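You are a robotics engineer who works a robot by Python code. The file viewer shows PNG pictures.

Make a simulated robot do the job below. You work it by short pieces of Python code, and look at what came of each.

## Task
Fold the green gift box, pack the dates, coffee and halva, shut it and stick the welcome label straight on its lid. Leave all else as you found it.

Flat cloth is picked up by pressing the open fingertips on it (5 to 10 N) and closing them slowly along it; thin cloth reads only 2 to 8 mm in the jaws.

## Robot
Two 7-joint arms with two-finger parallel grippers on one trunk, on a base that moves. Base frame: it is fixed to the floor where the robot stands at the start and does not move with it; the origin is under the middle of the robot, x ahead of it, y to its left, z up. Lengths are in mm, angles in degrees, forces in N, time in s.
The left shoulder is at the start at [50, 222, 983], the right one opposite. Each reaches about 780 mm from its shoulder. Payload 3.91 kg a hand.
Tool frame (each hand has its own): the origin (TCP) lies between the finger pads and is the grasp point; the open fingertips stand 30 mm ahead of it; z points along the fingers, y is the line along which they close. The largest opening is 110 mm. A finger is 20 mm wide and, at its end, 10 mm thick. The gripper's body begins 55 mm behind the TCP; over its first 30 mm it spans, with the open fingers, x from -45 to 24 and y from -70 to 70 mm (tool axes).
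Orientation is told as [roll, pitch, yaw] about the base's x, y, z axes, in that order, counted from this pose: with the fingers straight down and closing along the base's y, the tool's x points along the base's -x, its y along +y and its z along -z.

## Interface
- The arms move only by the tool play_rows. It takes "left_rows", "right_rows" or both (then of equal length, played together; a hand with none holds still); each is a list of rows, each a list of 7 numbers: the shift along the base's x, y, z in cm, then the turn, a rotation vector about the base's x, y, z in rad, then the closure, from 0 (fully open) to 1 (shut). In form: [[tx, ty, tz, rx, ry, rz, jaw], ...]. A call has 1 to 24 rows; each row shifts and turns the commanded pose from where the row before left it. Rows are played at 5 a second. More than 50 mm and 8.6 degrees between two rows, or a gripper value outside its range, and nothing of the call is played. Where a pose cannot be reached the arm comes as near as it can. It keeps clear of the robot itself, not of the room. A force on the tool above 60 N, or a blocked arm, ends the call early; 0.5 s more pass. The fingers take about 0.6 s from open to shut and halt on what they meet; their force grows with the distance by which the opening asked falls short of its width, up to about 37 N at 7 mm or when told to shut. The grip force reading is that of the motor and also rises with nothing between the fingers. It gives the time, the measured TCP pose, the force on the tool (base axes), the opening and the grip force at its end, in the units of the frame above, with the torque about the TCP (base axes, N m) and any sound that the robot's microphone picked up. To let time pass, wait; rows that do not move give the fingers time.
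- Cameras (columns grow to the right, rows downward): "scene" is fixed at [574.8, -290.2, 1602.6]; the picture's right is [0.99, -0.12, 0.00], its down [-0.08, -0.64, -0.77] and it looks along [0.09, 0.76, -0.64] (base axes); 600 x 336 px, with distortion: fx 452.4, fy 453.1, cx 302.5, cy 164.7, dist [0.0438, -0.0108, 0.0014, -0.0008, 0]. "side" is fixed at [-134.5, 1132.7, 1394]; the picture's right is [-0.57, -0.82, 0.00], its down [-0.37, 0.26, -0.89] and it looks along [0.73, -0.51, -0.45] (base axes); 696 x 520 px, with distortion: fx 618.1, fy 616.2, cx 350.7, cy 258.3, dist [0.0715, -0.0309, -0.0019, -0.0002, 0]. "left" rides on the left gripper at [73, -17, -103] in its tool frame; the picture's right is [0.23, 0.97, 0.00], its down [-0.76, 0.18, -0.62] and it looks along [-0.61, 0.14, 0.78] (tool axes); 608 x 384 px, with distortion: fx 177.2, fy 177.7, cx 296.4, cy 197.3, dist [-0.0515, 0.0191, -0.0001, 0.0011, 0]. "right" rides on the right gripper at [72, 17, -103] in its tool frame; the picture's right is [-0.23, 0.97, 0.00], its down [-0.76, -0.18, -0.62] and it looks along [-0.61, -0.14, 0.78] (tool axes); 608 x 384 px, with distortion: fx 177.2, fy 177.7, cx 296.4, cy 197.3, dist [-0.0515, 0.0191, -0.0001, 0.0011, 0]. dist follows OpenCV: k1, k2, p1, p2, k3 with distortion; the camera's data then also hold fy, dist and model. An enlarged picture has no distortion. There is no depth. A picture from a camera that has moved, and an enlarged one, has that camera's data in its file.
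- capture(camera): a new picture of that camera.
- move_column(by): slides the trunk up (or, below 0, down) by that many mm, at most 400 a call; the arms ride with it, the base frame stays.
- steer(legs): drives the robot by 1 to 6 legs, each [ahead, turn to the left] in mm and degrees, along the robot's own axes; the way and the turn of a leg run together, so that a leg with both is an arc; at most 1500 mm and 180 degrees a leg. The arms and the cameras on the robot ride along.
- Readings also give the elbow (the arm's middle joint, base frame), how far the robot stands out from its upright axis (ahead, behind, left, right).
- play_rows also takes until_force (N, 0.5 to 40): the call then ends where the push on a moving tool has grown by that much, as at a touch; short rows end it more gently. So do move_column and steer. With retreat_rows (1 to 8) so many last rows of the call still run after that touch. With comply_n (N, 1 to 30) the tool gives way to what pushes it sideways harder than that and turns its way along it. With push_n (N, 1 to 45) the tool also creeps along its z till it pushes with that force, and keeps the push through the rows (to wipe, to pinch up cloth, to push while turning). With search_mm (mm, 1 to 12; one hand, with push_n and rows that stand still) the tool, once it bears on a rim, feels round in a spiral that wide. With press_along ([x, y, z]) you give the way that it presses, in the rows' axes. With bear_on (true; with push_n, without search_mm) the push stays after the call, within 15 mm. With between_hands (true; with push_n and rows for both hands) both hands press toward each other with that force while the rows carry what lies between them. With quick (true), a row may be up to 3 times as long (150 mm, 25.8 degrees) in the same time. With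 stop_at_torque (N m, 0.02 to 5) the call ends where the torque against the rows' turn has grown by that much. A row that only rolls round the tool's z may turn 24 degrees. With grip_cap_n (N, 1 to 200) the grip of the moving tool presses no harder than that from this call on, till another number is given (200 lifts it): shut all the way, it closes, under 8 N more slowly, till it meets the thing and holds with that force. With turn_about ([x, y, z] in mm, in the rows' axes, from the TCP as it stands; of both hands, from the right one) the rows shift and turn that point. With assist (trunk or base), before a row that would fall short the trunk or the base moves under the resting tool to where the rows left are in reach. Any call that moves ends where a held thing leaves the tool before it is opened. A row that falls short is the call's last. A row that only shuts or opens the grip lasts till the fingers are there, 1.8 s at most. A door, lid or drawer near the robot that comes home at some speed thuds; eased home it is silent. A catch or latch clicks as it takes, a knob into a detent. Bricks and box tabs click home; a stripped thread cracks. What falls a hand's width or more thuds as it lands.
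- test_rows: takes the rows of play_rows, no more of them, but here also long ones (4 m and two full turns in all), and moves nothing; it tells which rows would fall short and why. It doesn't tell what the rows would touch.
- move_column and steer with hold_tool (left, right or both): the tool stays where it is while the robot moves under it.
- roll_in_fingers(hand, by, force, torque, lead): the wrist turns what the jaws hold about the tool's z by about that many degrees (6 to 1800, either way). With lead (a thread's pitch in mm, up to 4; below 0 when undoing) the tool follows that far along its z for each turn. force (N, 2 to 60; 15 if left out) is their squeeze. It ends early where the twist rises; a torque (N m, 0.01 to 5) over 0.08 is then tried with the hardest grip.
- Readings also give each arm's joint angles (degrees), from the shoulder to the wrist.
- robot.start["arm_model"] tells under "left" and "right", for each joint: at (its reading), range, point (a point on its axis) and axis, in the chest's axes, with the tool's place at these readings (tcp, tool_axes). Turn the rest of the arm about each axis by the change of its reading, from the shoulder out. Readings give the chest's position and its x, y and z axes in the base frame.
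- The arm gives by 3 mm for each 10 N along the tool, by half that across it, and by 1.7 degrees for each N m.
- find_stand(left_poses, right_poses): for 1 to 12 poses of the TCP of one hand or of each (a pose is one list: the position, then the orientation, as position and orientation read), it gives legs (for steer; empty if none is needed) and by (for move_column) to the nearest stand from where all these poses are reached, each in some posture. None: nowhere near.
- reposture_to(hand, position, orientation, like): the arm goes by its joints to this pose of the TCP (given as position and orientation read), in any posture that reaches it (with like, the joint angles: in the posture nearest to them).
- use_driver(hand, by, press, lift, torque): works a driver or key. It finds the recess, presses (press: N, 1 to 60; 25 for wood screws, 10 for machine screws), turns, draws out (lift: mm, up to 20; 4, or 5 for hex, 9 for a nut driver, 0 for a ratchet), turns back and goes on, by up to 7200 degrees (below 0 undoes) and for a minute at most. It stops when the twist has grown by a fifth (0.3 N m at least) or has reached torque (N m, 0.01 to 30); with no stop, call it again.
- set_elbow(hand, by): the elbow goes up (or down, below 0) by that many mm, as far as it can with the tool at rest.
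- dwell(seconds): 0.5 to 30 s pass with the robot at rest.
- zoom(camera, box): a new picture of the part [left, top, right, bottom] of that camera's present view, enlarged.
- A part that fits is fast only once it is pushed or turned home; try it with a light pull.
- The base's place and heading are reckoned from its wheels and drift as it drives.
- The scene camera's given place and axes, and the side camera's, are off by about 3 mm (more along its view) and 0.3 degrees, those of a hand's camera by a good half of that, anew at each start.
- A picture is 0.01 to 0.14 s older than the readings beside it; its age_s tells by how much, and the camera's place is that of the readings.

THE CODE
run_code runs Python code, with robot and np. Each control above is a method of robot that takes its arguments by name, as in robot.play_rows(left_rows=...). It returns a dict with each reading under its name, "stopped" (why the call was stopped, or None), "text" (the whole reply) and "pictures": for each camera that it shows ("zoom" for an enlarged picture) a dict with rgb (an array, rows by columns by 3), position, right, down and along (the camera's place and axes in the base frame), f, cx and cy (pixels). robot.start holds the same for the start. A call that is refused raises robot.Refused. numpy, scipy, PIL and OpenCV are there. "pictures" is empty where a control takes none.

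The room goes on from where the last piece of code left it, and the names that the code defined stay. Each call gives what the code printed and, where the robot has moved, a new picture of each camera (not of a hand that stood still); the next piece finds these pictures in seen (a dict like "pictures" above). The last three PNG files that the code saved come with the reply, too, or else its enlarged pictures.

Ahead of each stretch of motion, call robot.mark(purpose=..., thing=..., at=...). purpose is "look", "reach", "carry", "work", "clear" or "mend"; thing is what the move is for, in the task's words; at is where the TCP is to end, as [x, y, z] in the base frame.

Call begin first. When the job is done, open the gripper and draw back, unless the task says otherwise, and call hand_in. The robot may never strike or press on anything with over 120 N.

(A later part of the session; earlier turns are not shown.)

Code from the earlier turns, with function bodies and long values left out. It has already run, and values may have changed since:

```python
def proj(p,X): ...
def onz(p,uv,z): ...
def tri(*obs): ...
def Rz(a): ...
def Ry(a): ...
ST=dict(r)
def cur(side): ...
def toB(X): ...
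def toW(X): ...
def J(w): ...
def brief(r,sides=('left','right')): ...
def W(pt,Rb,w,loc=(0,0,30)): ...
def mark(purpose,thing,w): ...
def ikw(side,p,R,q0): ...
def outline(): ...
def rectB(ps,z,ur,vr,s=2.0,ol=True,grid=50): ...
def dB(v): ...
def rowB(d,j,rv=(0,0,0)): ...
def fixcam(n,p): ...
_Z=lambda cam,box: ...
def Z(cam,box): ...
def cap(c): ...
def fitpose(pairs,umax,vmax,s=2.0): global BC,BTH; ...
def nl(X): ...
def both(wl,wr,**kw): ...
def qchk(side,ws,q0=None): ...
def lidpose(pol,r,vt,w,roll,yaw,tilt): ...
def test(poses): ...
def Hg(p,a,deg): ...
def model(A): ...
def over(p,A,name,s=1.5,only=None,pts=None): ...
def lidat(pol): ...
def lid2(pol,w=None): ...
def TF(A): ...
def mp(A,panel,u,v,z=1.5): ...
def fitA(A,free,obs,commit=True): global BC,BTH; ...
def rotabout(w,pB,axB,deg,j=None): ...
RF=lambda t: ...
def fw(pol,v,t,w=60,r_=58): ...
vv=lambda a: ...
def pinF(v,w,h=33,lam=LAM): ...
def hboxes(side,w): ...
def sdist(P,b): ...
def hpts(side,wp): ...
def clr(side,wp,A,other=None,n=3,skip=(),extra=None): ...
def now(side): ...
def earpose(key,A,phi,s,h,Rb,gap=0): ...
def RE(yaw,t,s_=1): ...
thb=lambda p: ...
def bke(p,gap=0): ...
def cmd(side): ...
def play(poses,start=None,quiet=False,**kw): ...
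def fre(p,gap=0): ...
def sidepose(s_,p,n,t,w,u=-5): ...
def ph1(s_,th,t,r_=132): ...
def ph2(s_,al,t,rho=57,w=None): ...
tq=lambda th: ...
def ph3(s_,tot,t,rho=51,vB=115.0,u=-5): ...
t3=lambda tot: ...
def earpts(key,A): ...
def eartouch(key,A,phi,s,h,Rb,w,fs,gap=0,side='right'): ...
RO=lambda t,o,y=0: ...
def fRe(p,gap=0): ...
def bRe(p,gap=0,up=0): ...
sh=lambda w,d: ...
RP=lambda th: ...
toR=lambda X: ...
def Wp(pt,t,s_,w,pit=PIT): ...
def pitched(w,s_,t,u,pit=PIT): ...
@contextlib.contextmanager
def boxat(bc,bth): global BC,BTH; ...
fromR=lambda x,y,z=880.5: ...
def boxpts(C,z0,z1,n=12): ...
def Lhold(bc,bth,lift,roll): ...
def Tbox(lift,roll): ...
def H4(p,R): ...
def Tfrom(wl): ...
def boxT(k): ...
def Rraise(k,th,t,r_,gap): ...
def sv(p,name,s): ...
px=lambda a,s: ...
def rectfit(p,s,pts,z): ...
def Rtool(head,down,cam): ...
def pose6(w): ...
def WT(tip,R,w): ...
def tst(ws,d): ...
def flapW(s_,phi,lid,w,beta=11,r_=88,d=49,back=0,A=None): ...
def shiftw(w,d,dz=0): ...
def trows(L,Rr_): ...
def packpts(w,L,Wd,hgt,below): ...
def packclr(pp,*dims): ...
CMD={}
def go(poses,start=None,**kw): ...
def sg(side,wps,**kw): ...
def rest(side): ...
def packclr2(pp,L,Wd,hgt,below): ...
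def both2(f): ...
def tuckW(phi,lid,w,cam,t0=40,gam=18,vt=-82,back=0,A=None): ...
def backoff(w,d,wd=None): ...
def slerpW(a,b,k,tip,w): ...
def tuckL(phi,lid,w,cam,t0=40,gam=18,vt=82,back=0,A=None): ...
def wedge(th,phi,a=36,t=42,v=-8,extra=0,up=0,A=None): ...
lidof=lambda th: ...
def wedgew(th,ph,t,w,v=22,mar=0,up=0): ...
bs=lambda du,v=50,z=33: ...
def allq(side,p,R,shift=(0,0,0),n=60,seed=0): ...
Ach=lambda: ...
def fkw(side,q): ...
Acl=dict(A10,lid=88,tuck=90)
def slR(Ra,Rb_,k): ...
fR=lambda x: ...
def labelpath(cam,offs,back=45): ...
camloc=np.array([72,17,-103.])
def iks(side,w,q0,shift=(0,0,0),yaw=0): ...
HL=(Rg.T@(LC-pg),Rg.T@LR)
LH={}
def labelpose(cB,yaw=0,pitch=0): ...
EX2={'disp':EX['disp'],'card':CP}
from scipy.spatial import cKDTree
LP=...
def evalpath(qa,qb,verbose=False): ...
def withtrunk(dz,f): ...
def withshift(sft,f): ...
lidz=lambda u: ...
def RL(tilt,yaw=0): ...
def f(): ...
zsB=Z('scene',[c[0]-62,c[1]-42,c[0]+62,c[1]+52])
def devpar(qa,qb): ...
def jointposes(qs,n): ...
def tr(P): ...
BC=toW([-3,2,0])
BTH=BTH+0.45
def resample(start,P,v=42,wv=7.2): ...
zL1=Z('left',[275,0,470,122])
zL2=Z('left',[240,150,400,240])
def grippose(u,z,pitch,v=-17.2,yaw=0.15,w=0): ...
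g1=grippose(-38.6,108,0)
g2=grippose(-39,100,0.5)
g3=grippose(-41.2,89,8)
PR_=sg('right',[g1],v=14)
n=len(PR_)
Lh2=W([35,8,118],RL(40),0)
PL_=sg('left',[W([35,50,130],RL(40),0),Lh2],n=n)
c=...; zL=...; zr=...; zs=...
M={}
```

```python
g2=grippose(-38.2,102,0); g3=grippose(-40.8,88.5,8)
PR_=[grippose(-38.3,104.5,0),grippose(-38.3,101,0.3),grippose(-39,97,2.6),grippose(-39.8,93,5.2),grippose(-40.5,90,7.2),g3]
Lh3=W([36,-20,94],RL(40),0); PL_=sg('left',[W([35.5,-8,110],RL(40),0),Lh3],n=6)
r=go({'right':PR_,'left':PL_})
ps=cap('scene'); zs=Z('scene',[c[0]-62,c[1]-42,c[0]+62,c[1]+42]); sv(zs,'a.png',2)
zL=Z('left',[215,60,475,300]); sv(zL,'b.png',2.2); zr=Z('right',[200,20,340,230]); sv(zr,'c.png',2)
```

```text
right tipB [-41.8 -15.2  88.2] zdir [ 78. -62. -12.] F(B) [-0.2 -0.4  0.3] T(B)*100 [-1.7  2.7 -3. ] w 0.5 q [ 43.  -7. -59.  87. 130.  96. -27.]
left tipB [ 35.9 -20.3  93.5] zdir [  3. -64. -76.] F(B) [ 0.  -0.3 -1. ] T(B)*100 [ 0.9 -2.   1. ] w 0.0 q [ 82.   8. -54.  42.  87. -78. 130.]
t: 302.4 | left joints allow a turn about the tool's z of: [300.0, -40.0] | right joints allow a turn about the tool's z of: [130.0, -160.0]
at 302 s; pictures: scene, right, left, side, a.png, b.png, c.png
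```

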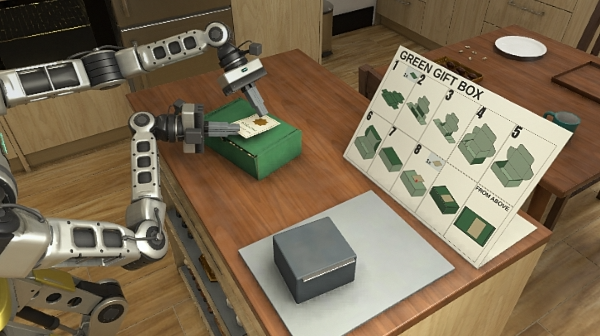

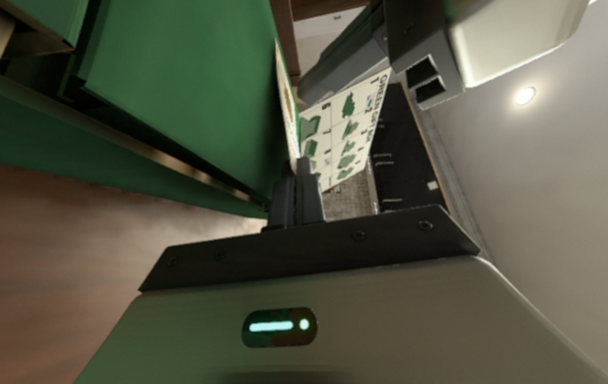

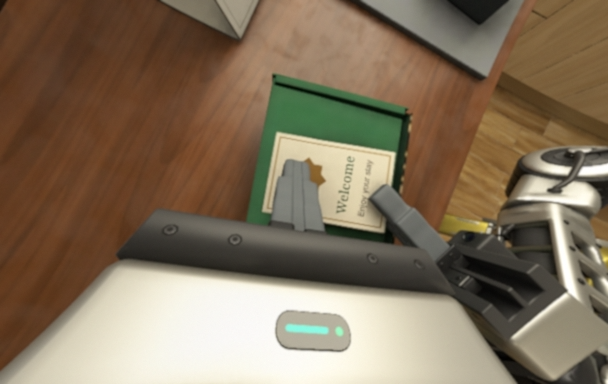

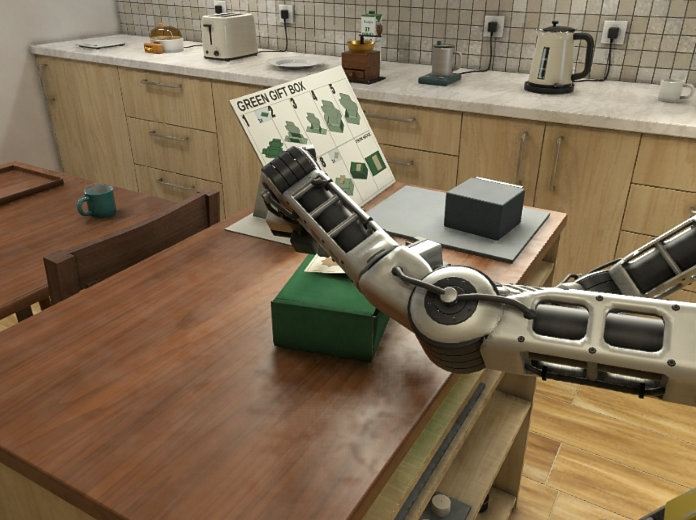

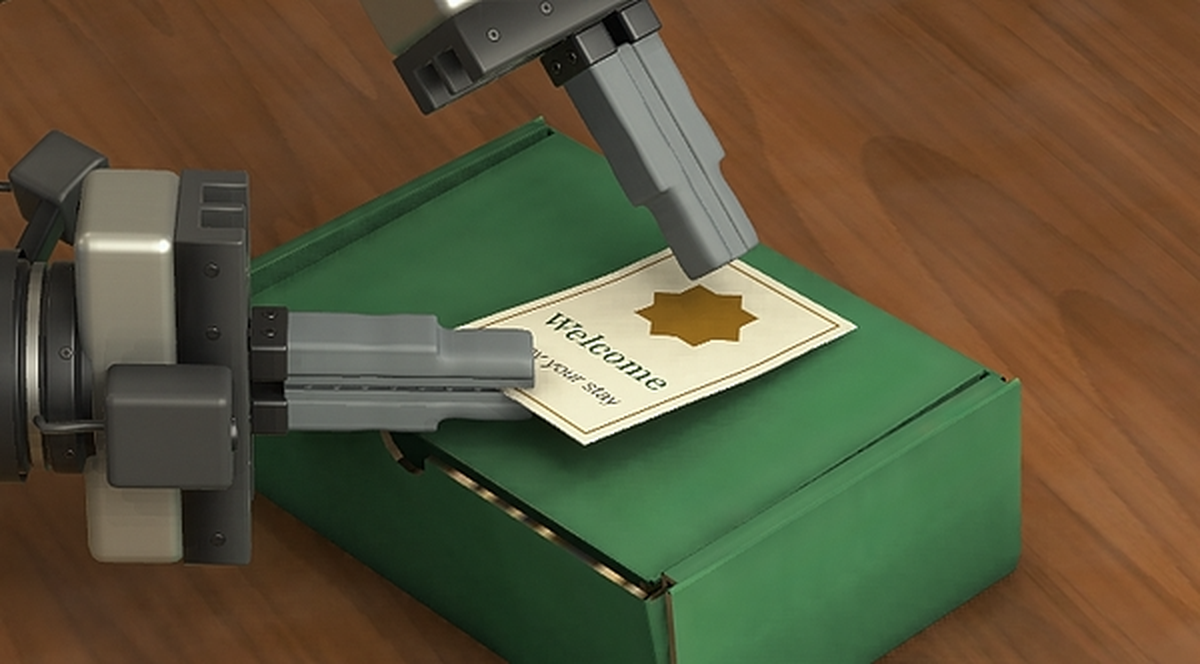

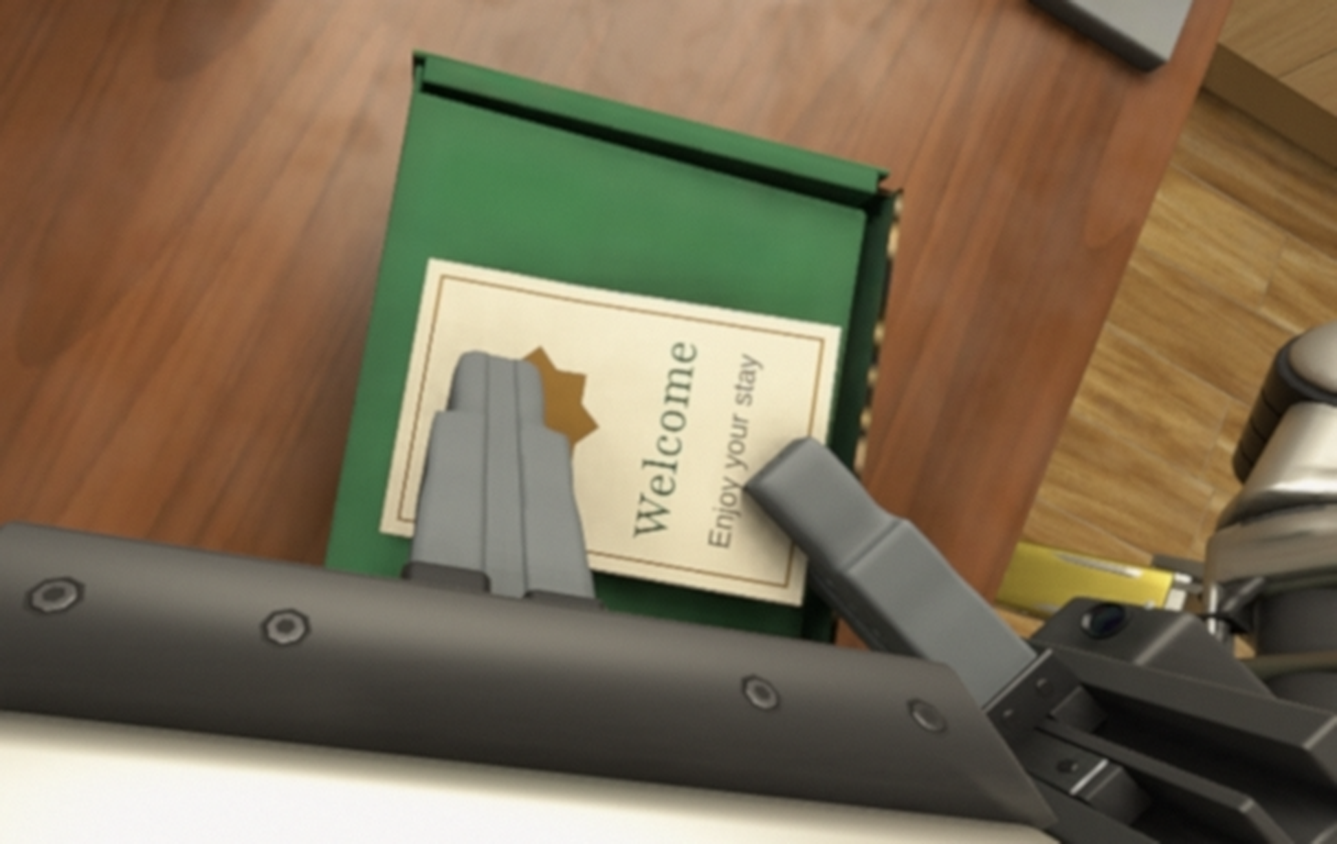

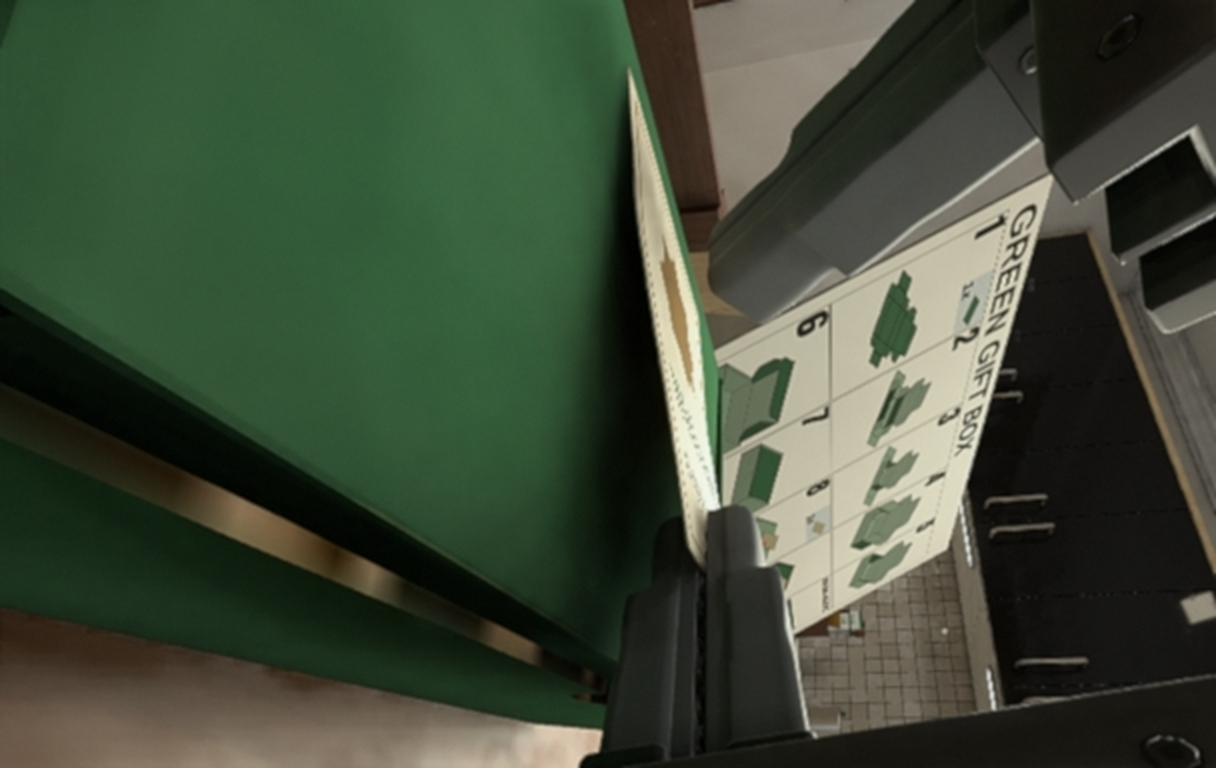

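```python
for k,a,b in (('starR',(429,258),(858,328)),('freeR',(842,327),(586,446)),('lid br',(421,92),(984,371)),('lid fr',(866,211),(654,581))):
    X,e=tri((zL,px(a,2.2)),(zs,px(b,2))); M[k]=toB(X); print(k,toB(X).round(1),e)
print('starL',toB(onz(zL,px((380,531),2.2),BC[2]+M['starR'][2]+.5)).round(1),'freeL',toB(onz(zL,px((800,605),2.2),BC[2]+M['freeR'][2]+1)).round(1))
for a in ((410,94),(326,567)): print('back edge',toB(onz(zL,px(a,2.2),BC[2]+73)).round(1))
print('right cam-derived TCP',toB(zr['position']-cur('right')[1]@camloc),'read',toB(cur('right')[0]),'aim',toB(g3[0]))
```

```text
starR [ 60.2 -54.6  73.2] [0.1, 0.1]
freeR [-53.6 -55.2  87.8] [0.5, 0.5]
lid br [  70.9 -100.1   73. ] [0.2, 0.2]
lid fr [ -68.1 -100.2   69.2] [0.2, 0.2]
starL [59.7 22.2 73.7] freeL [-53.9  21.7  88.8]
back edge [ 73.5 -98.7  73. ]
back edge [72.1 34.2 73. ]
right cam-derived TCP [-65.6   1.2  90.6] read [-65.2   3.3  91.8] aim [-64.9   2.2  92.2]
at 302 s; pictures: none, as the robot has not moved
```

```python
Lp=[W([37,-22.5,z],RL(40),0) for z in (89,85,82,80,78.5,77,75.5,74)]
mark('work','welcome label',Lp[-3])
r=go({'left':Lp},until_force=6); brief(r,('right',))
ps=cap('scene'); zs=Z('scene',[c[0]-62,c[1]-42,c[0]+62,c[1]+42]); sv(zs,'a.png',2)
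zr=Z('right',[200,20,340,230]); sv(zr,'c.png',2)
```

```text
left tipB [ 35.6 -22.1  80. ] zdir [  3. -65. -76.] F(B) [ 0.5 -0.4 -0.9] T(B)*100 [-0.6 -0.8 -2. ] w 0.0 q [ 80.   8. -54.  42.  87. -77. 129.]
t: 304.3 | left joints allow a turn about the tool's z of: [300.0, -40.0] | stopped in row 7 (left hand): the force on the tool changed by as much as was asked; the commanded pose now lies on the row's line, as far along as the tool got
right tipB [-41.7 -15.3  88.6] zdir [ 78. -62. -12.] F(B) [ 0.4 -0.   1. ] T(B)*100 [-0.6 -0.8  4. ] w 0.5 q [ 43.  -7. -59.  87. 130.  96. -27.]
t: 304.3 | left joints allow a turn about the tool's z of: [300.0, -40.0] | stopped in row 7 (left hand): the force on the tool changed by as much as was asked; the commanded pose now lies on the row's line, as far along as the tool got
at 304 s; pictures: scene, left, side, a.png, c.png
```

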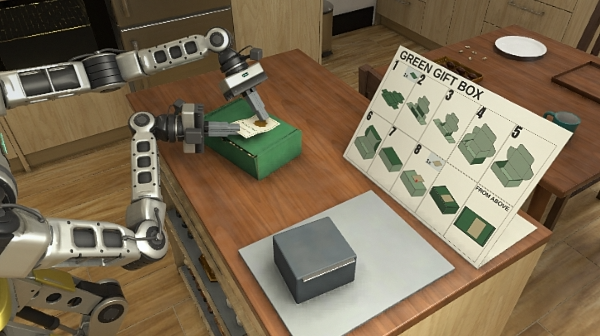

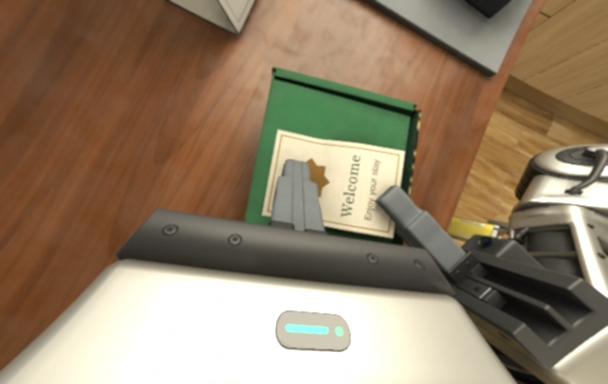

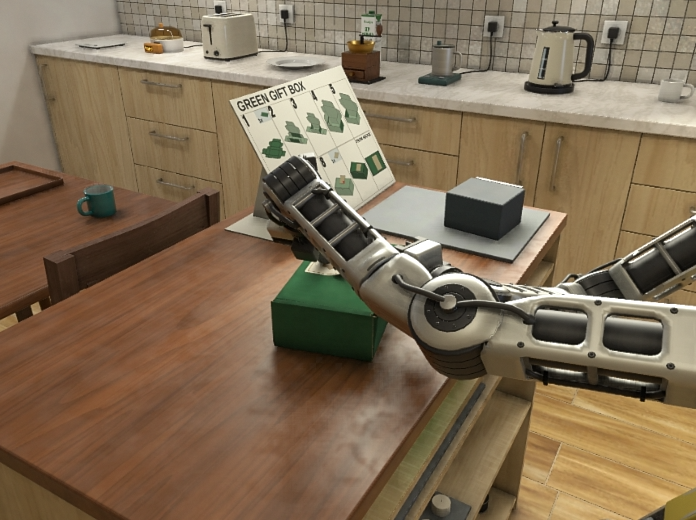

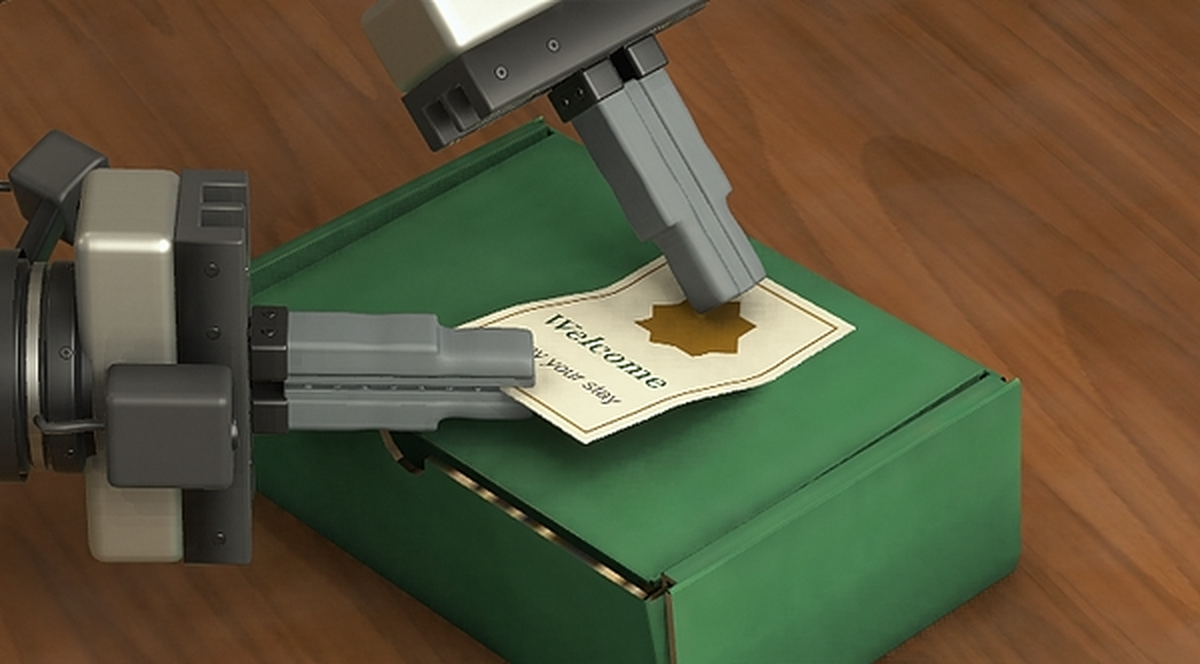

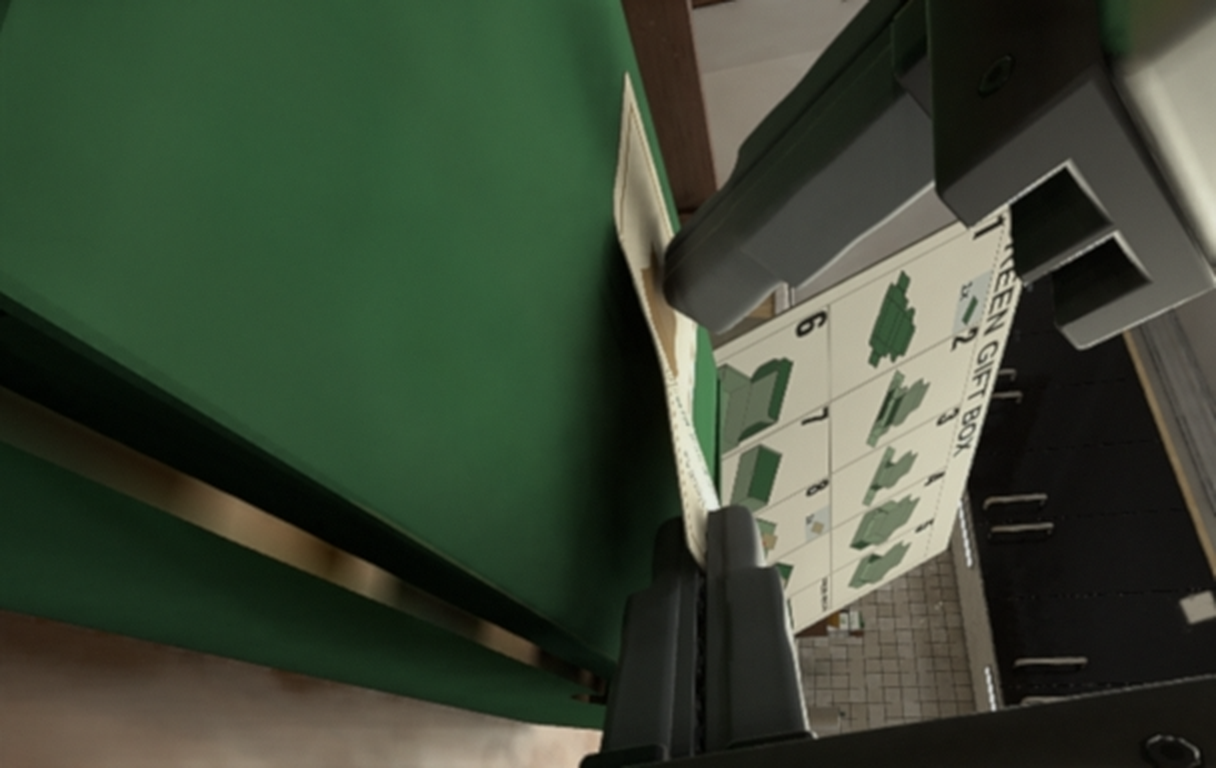

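```python
lc=cur('left'); CMD['left']=lc
def gp(u,z,w): return grippose(u,z,8,w=w)
PL_=[(lc[0]+np.array([0,0,-d]),lc[1],1.) for d in (2,3.5)]
PR_=[g3,g3,gp(-40.8,92,7),gp(-40.8,93,10),gp(-44,93.3,10),gp(-52,93.8,10),gp(-63,94.5,10),gp(-78,95.5,14),gp(-93,96,18),gp(-103,96,22)]
PL_=PL_+[PL_[-1]]*(len(PR_)-2)
print([clr('right',g,dict(Acl,lid=90,tuck=88),other=PL_[-1],n=1)[0] for g in PR_])
if test({'right':PR_,'left':PL_}):
    mark('clear','welcome label',PR_[-1])
    r=go({'right':PR_,'left':PL_})
    ps=cap('scene'); zs=Z('scene',[c[0]-62,c[1]-42,c[0]+62,c[1]+42]); sv(zs,'a.png',2)
    zL=Z('left',[215,60,475,300]); sv(zL,'b.png',2.2); zr=Z('right',[200,20,340,230]); sv(zr,'c.png',2)
```

```text
[(4.0, 'f', 'fing-'), (4.0, 'f', 'fing-'), (4.0, 'f', 'fing-'), (3.5, 'f', 'fing-'), (3.3, 'f', 'fing-'), (2.7, 'f', 'fing-'), (4.0, 'f', 'fing-'), (2.6, 'f', 'tip-'), (11.4, 'f', 'tip-'), (21.3, 'f', 'tip-')]
TEST: every row is in reach
right tipB [-103.2  -17.2   95.2] zdir [ 78. -62. -12.] F(B) [-0.4  0.   0. ] T(B)*100 [ 0.6  0.8 -4. ] w 22.3 q [ 34.  -6. -60. 101. 122. 101. -35.]
left tipB [ 35.9 -22.3  79.8] zdir [  3. -64. -76.] F(B) [-0.9  0.7  6.4] T(B)*100 [-4.4  1.  -1. ] w 0.0 q [ 80.   8. -54.  42.  86. -77. 129.]
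t: 306.7 | left joints allow a turn about the tool's z of: [300.0, -40.0] | right joints allow a turn about the tool's z of: [60.0, -150.0]
at 307 s; pictures: scene, right, side, a.png, b.png, c.png
```

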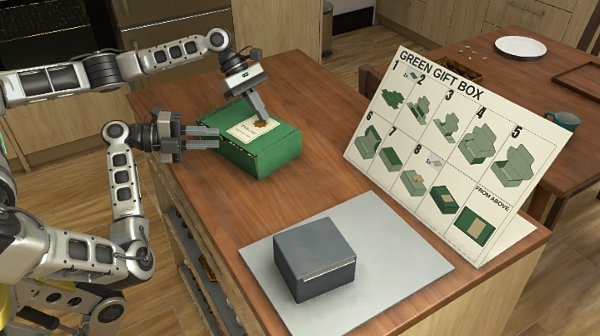

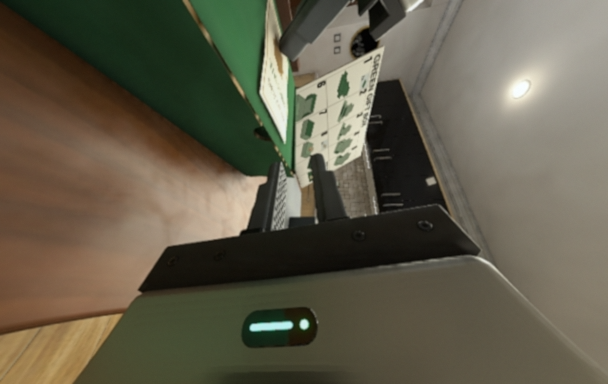

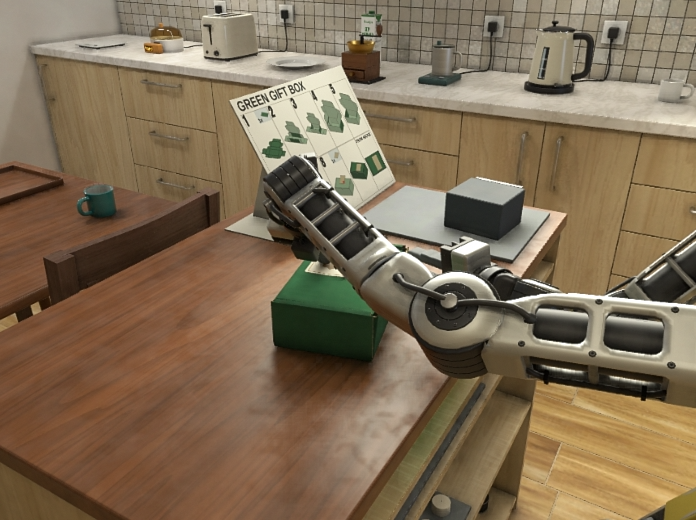

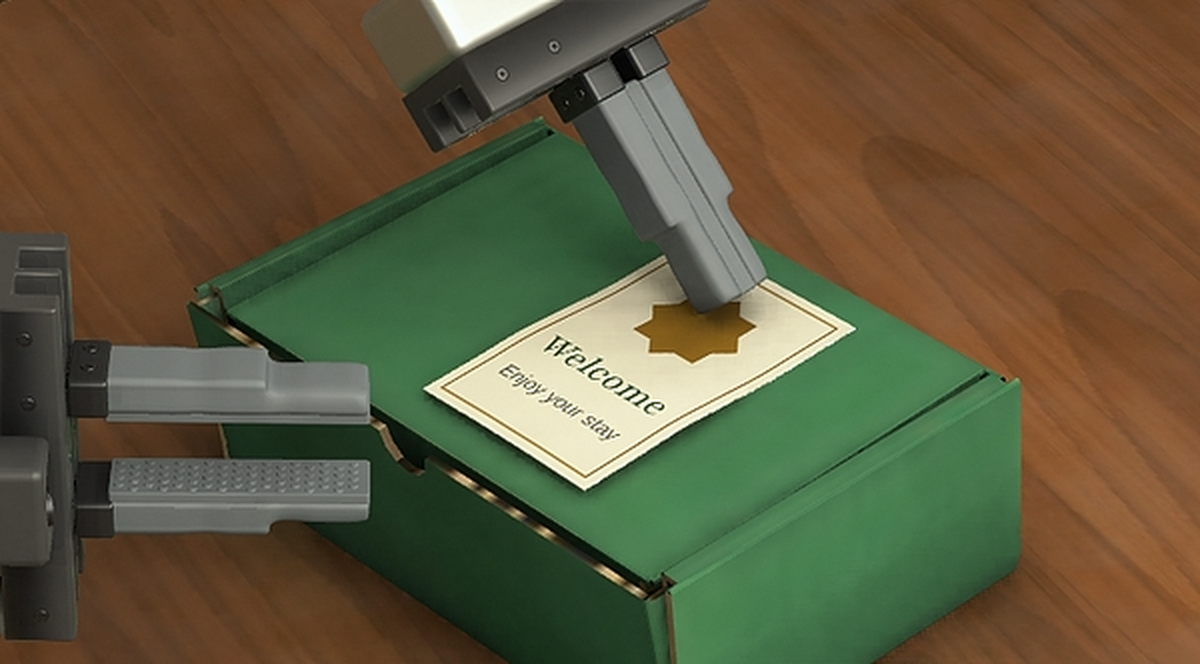

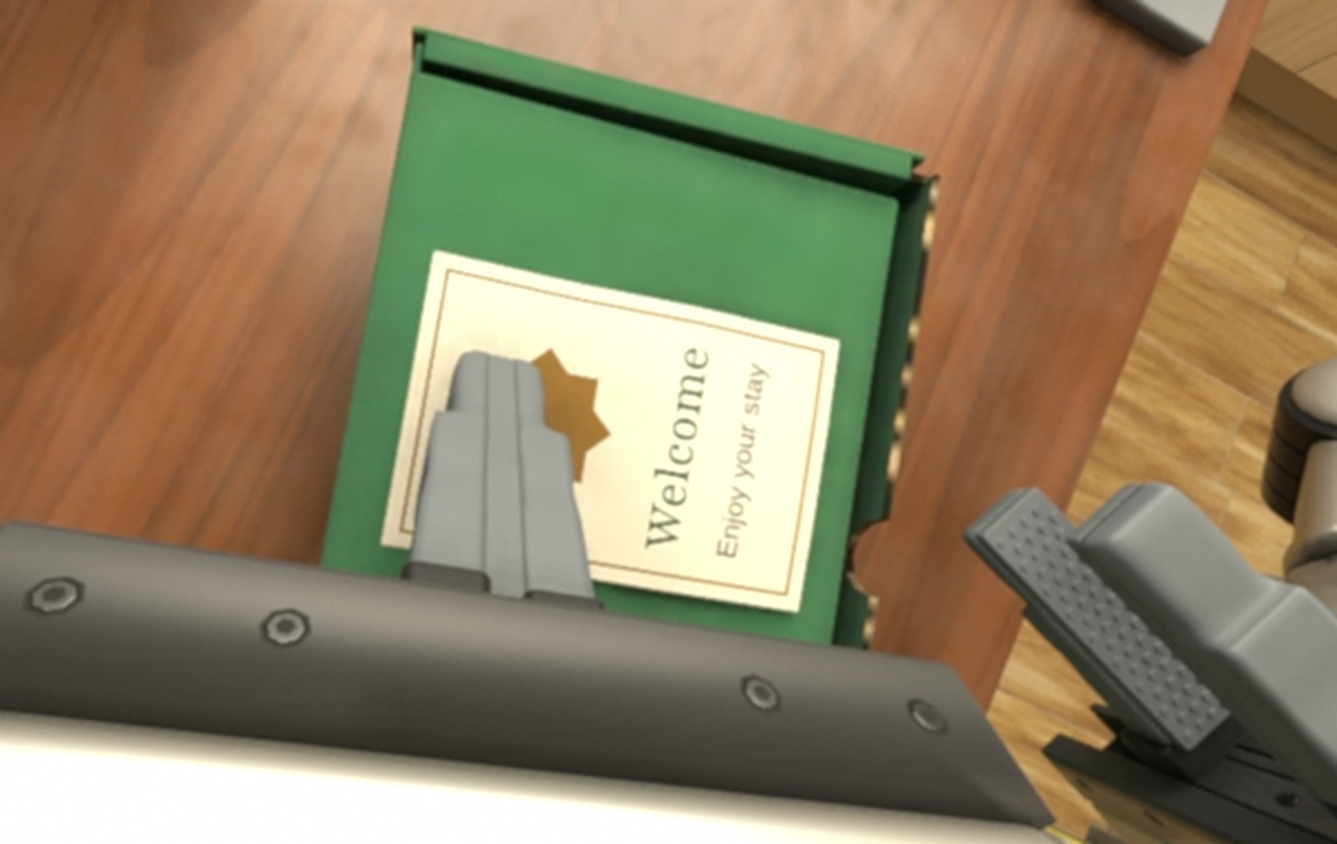

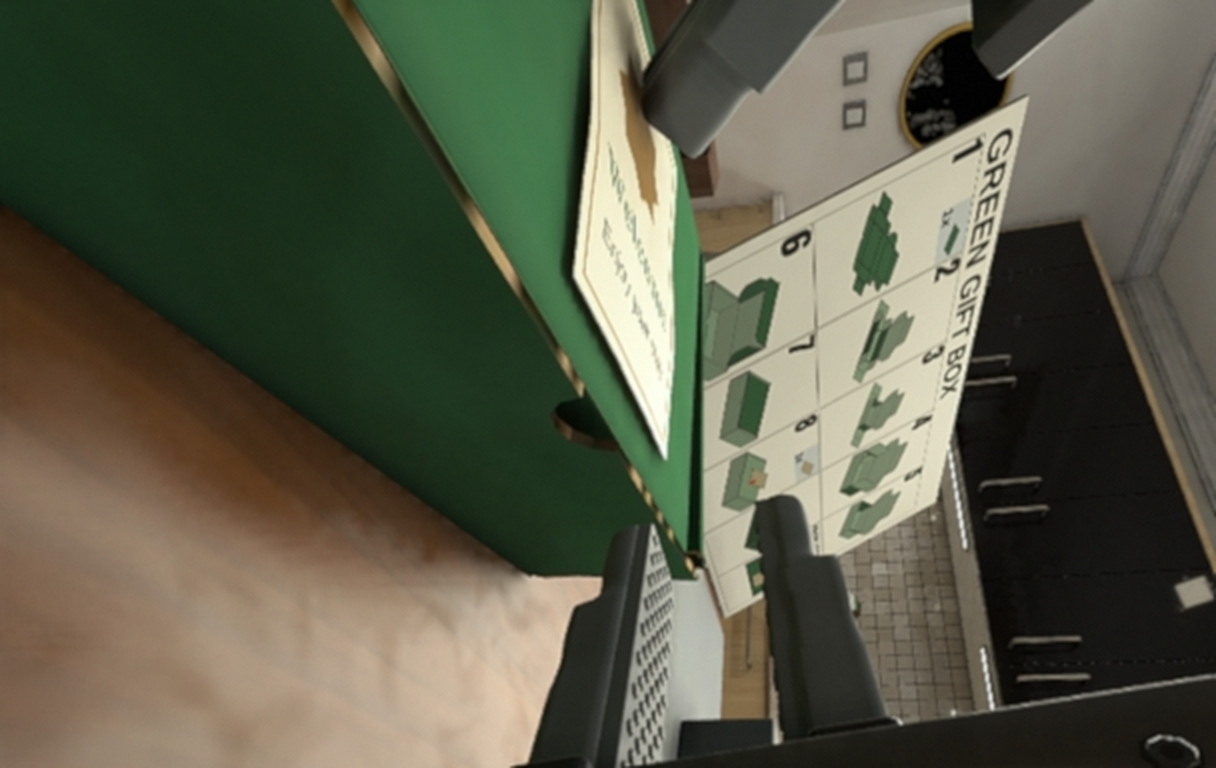

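```python
zc=lambda u:80.0+(u-36)*0.03
Lq=lambda u,dz:W([u,-22.4,zc(u)+dz],RL(40),0)
seq=[(36,-5),(36,-5),(34,3),(22,8),(8,7),(3,2),(3,-2),(3,-5),(3,-5),(3,-5),(1,3),(-14,8),(-30,7),(-36,2),(-36,-2),(-36,-5),(-36,-5),(-36,-5)]
PL_=[Lq(*a) for a in seq]
gr=CMD['right']; Rf=Rz(10)@gr[1]
wR=WT(toW([-135,-85,215]),Rf,110)
PR_=sg('right',[WT(toW([-118,-42,125]),slR(gr[1],Rf,0.3),55),wR],n=9); PR_=PR_+[PR_[-1]]*(len(PL_)-9)
qL=np.array(ST['left_joint angles']); qchk('right',[wR]); out=[]
for a,b in zip(PR_,PL_):
    qL,e=ikw('left',b[0],b[1],qL); pts=fkw('left',qL)[1]; arm=np.linspace(pts[3],pts[5],12)
    out.append((clr('right',a,Acl,other=b,extra=EX2,n=1)[0][0],round(cKDTree(hpts('right',a)).query(arm)[0].min()-55)))
print(out)
if test({'right':PR_,'left':PL_}):
    mark('work','welcome label',PL_[-1])
    r=go({'right':PR_[:10],'left':PL_[:10]}); r=go({'right':PR_[10:],'left':PL_[10:]}) if not r['stopped'] else r
    ps=cap('scene'); zs=Z('scene',[c[0]-62,c[1]-42,c[0]+62,c[1]+42]); sv(zs,'a.png',2)
    zL=Z('left',[130,60,400,300]); sv(zL,'b.png',2.2)
```

```text
[ 37.  -3. -43. 128. 136.  99. -64.] 0.0 elbowB [-400. -123.   -1.]
[(27.4, 52), (34.4, 60), (41.7, 70), (50.2, 83), (59.7, 90), (69.7, 97), (79.4, 106), (88.5, 115), (96.3, 122), (96.3, 122), (96.3, 121), (96.3, 114), (96.3, 104), (92.2, 101), (93.0, 101), (93.7, 102), (93.7, 102), (93.7, 102)]
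TEST: every row is in reach
right tipB [-134.   -86.   216.3] zdir [ 87. -47. -12.] F(B) [-0.8 -0.1 -0.5] T(B)*100 [ 0.  0. -2.] w 110.0 q [ 36.  -4. -42. 128. 135.  99. -66.]
left tipB [  4.7 -23.4  80.9] zdir [  3. -64. -77.] F(B) [0.4 1.2 8. ] T(B)*100 [-14.1  -1.4  -1. ] w 0.0 q [ 76.  13. -54.  58.  84. -76. 139.]
t: 308.9 | left joints allow a turn about the tool's z of: [310.0, -30.0] | right joints allow a turn about the tool's z of: [50.0, -130.0]
right tipB [-134.   -85.8  215.9] zdir [ 87. -47. -12.] F(B) [ 0.3  0.7 -0.6] T(B)*100 [-3.3 -2.5 -1. ] w 110.0 q [ 36.  -4. -42. 128. 135.  99. -65.]
left tipB [-33.4 -23.   78.7] zdir [  3. -64. -77.] F(B) [-0.   0.8  7.8] T(B)*100 [-7.8 -0.1  0. ] w 0.0 q [ 72.  18. -55.  72.  82. -76. 148.]
t: 310.6 | left_mean force: [-0.03, 0.64, 7.38] | right_mean force: [-0.02, -0.27, 0.37] | left joints allow a turn about the tool's z of: [320.0, -20.0] | right joints allow a turn about the tool's z of: [50.0, -130.0]
at 311 s; pictures: scene, right, left, side, a.png, b.png
```

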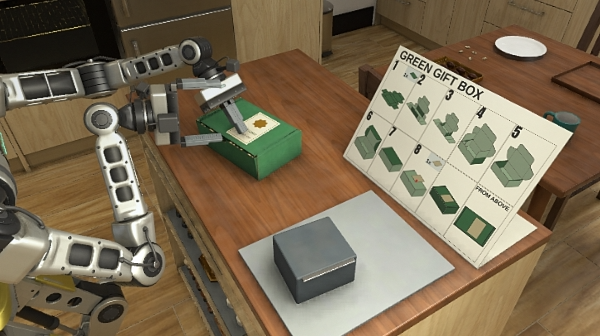

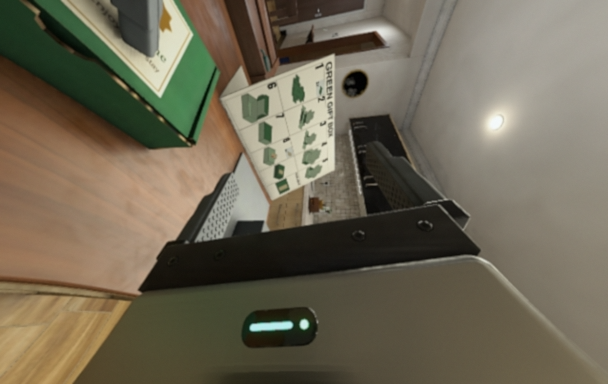

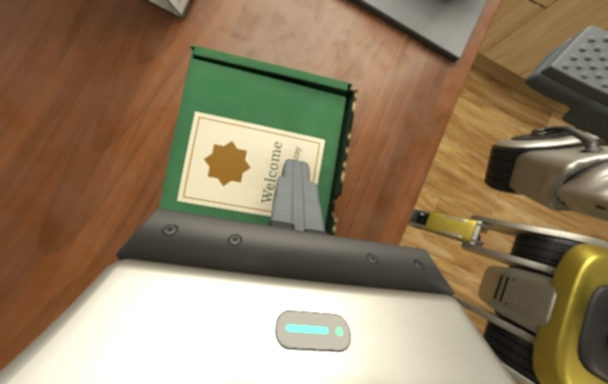

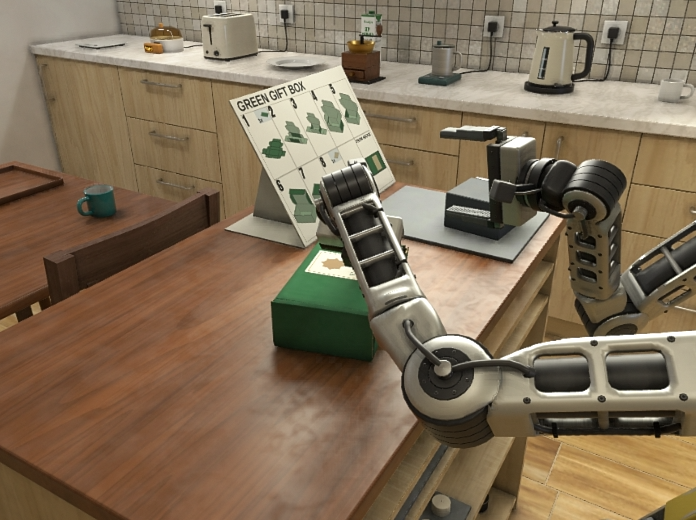

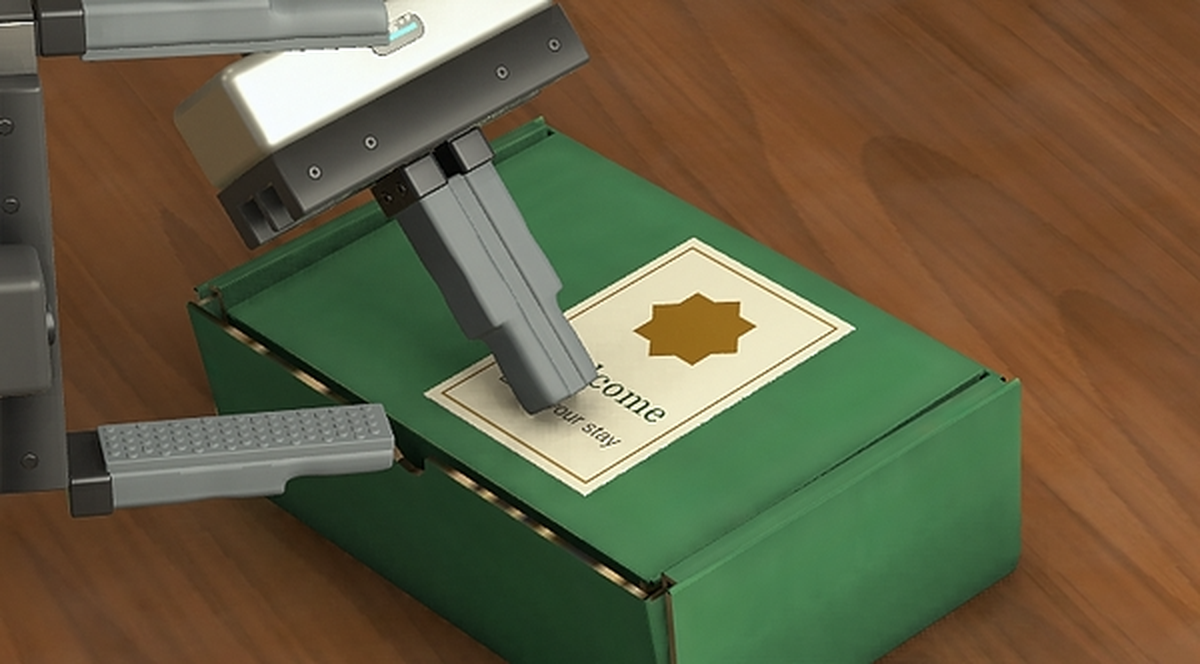

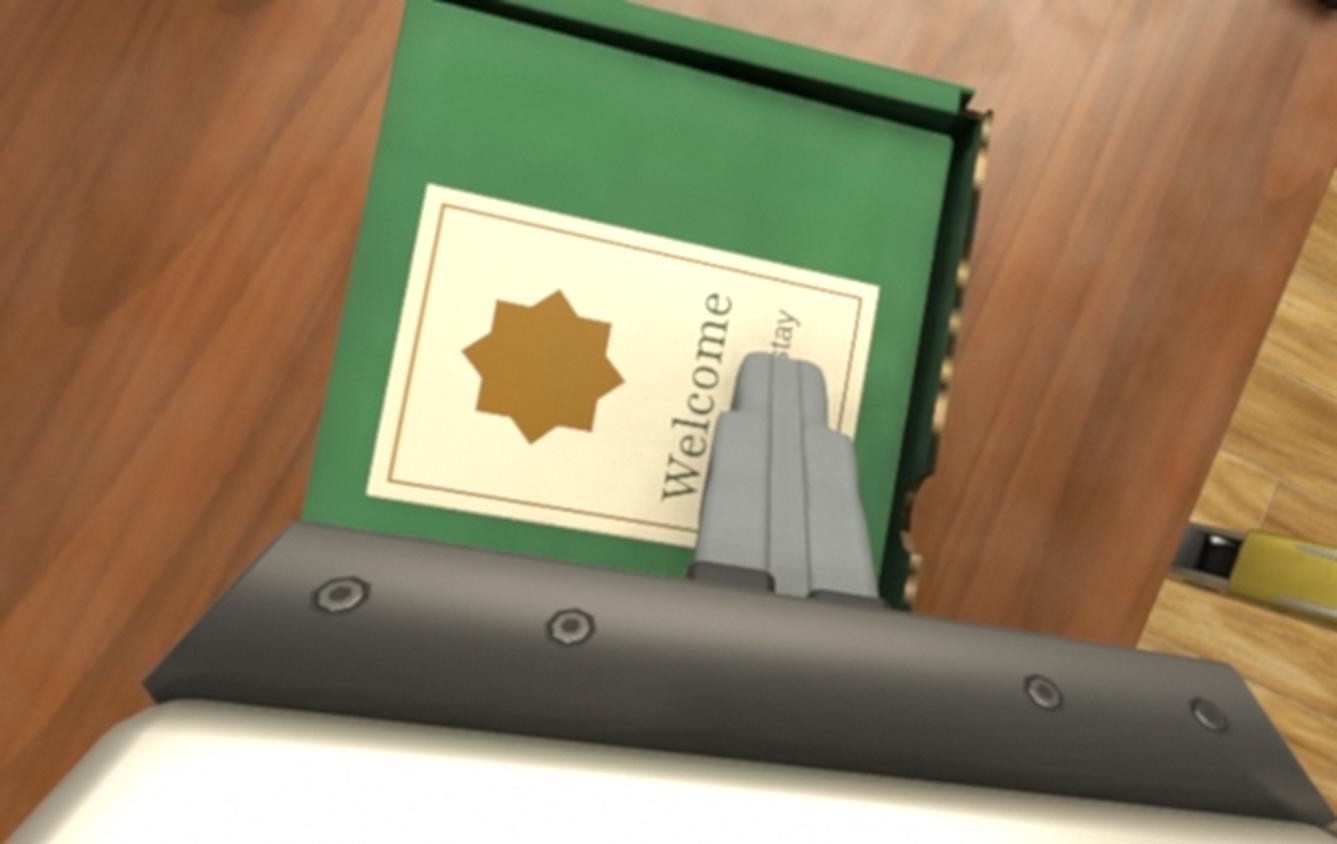

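```python
Lout=W([-25,120,215],RL(45),110)
mark('clear','welcome label',Lout)
PL_=[Lq(-36,2),W([-35,-17,94],RL(40),0),W([-33,2,118],RL(41),16)]
r=go({'left':PL_})
ps=cap('scene'); c3=proj(ps,toW([2,-17,73]))[0]; zs=Z('scene',[c3[0]-36,c3[1]-21,c3[0]+36,c3[1]+21]); sv(zs,'a.png',2)
pd=cap('side'); c4=proj(pd,toW([2,-17,73]))[0]; zd=Z('side',[c4[0]-45,c4[1]-30,c4[0]+45,c4[1]+30]); sv(zd,'b.png',1.6)
zr=Z('right',[40,0,230,130]); sv(zr,'c.png',2)
```

```text
left tipB [-31.1   1.7 118.5] zdir [  3. -65. -76.] F(B) [-0.2 -0.2 -0.2] T(B)*100 [0.6 0.8 0. ] w 16.0 q [ 75.  21. -52.  74.  86. -80. 148.]
t: 311.8 | left joints allow a turn about the tool's z of: [320.0, -20.0]
at 312 s; pictures: scene, left, side, a.png, b.png, c.png
```

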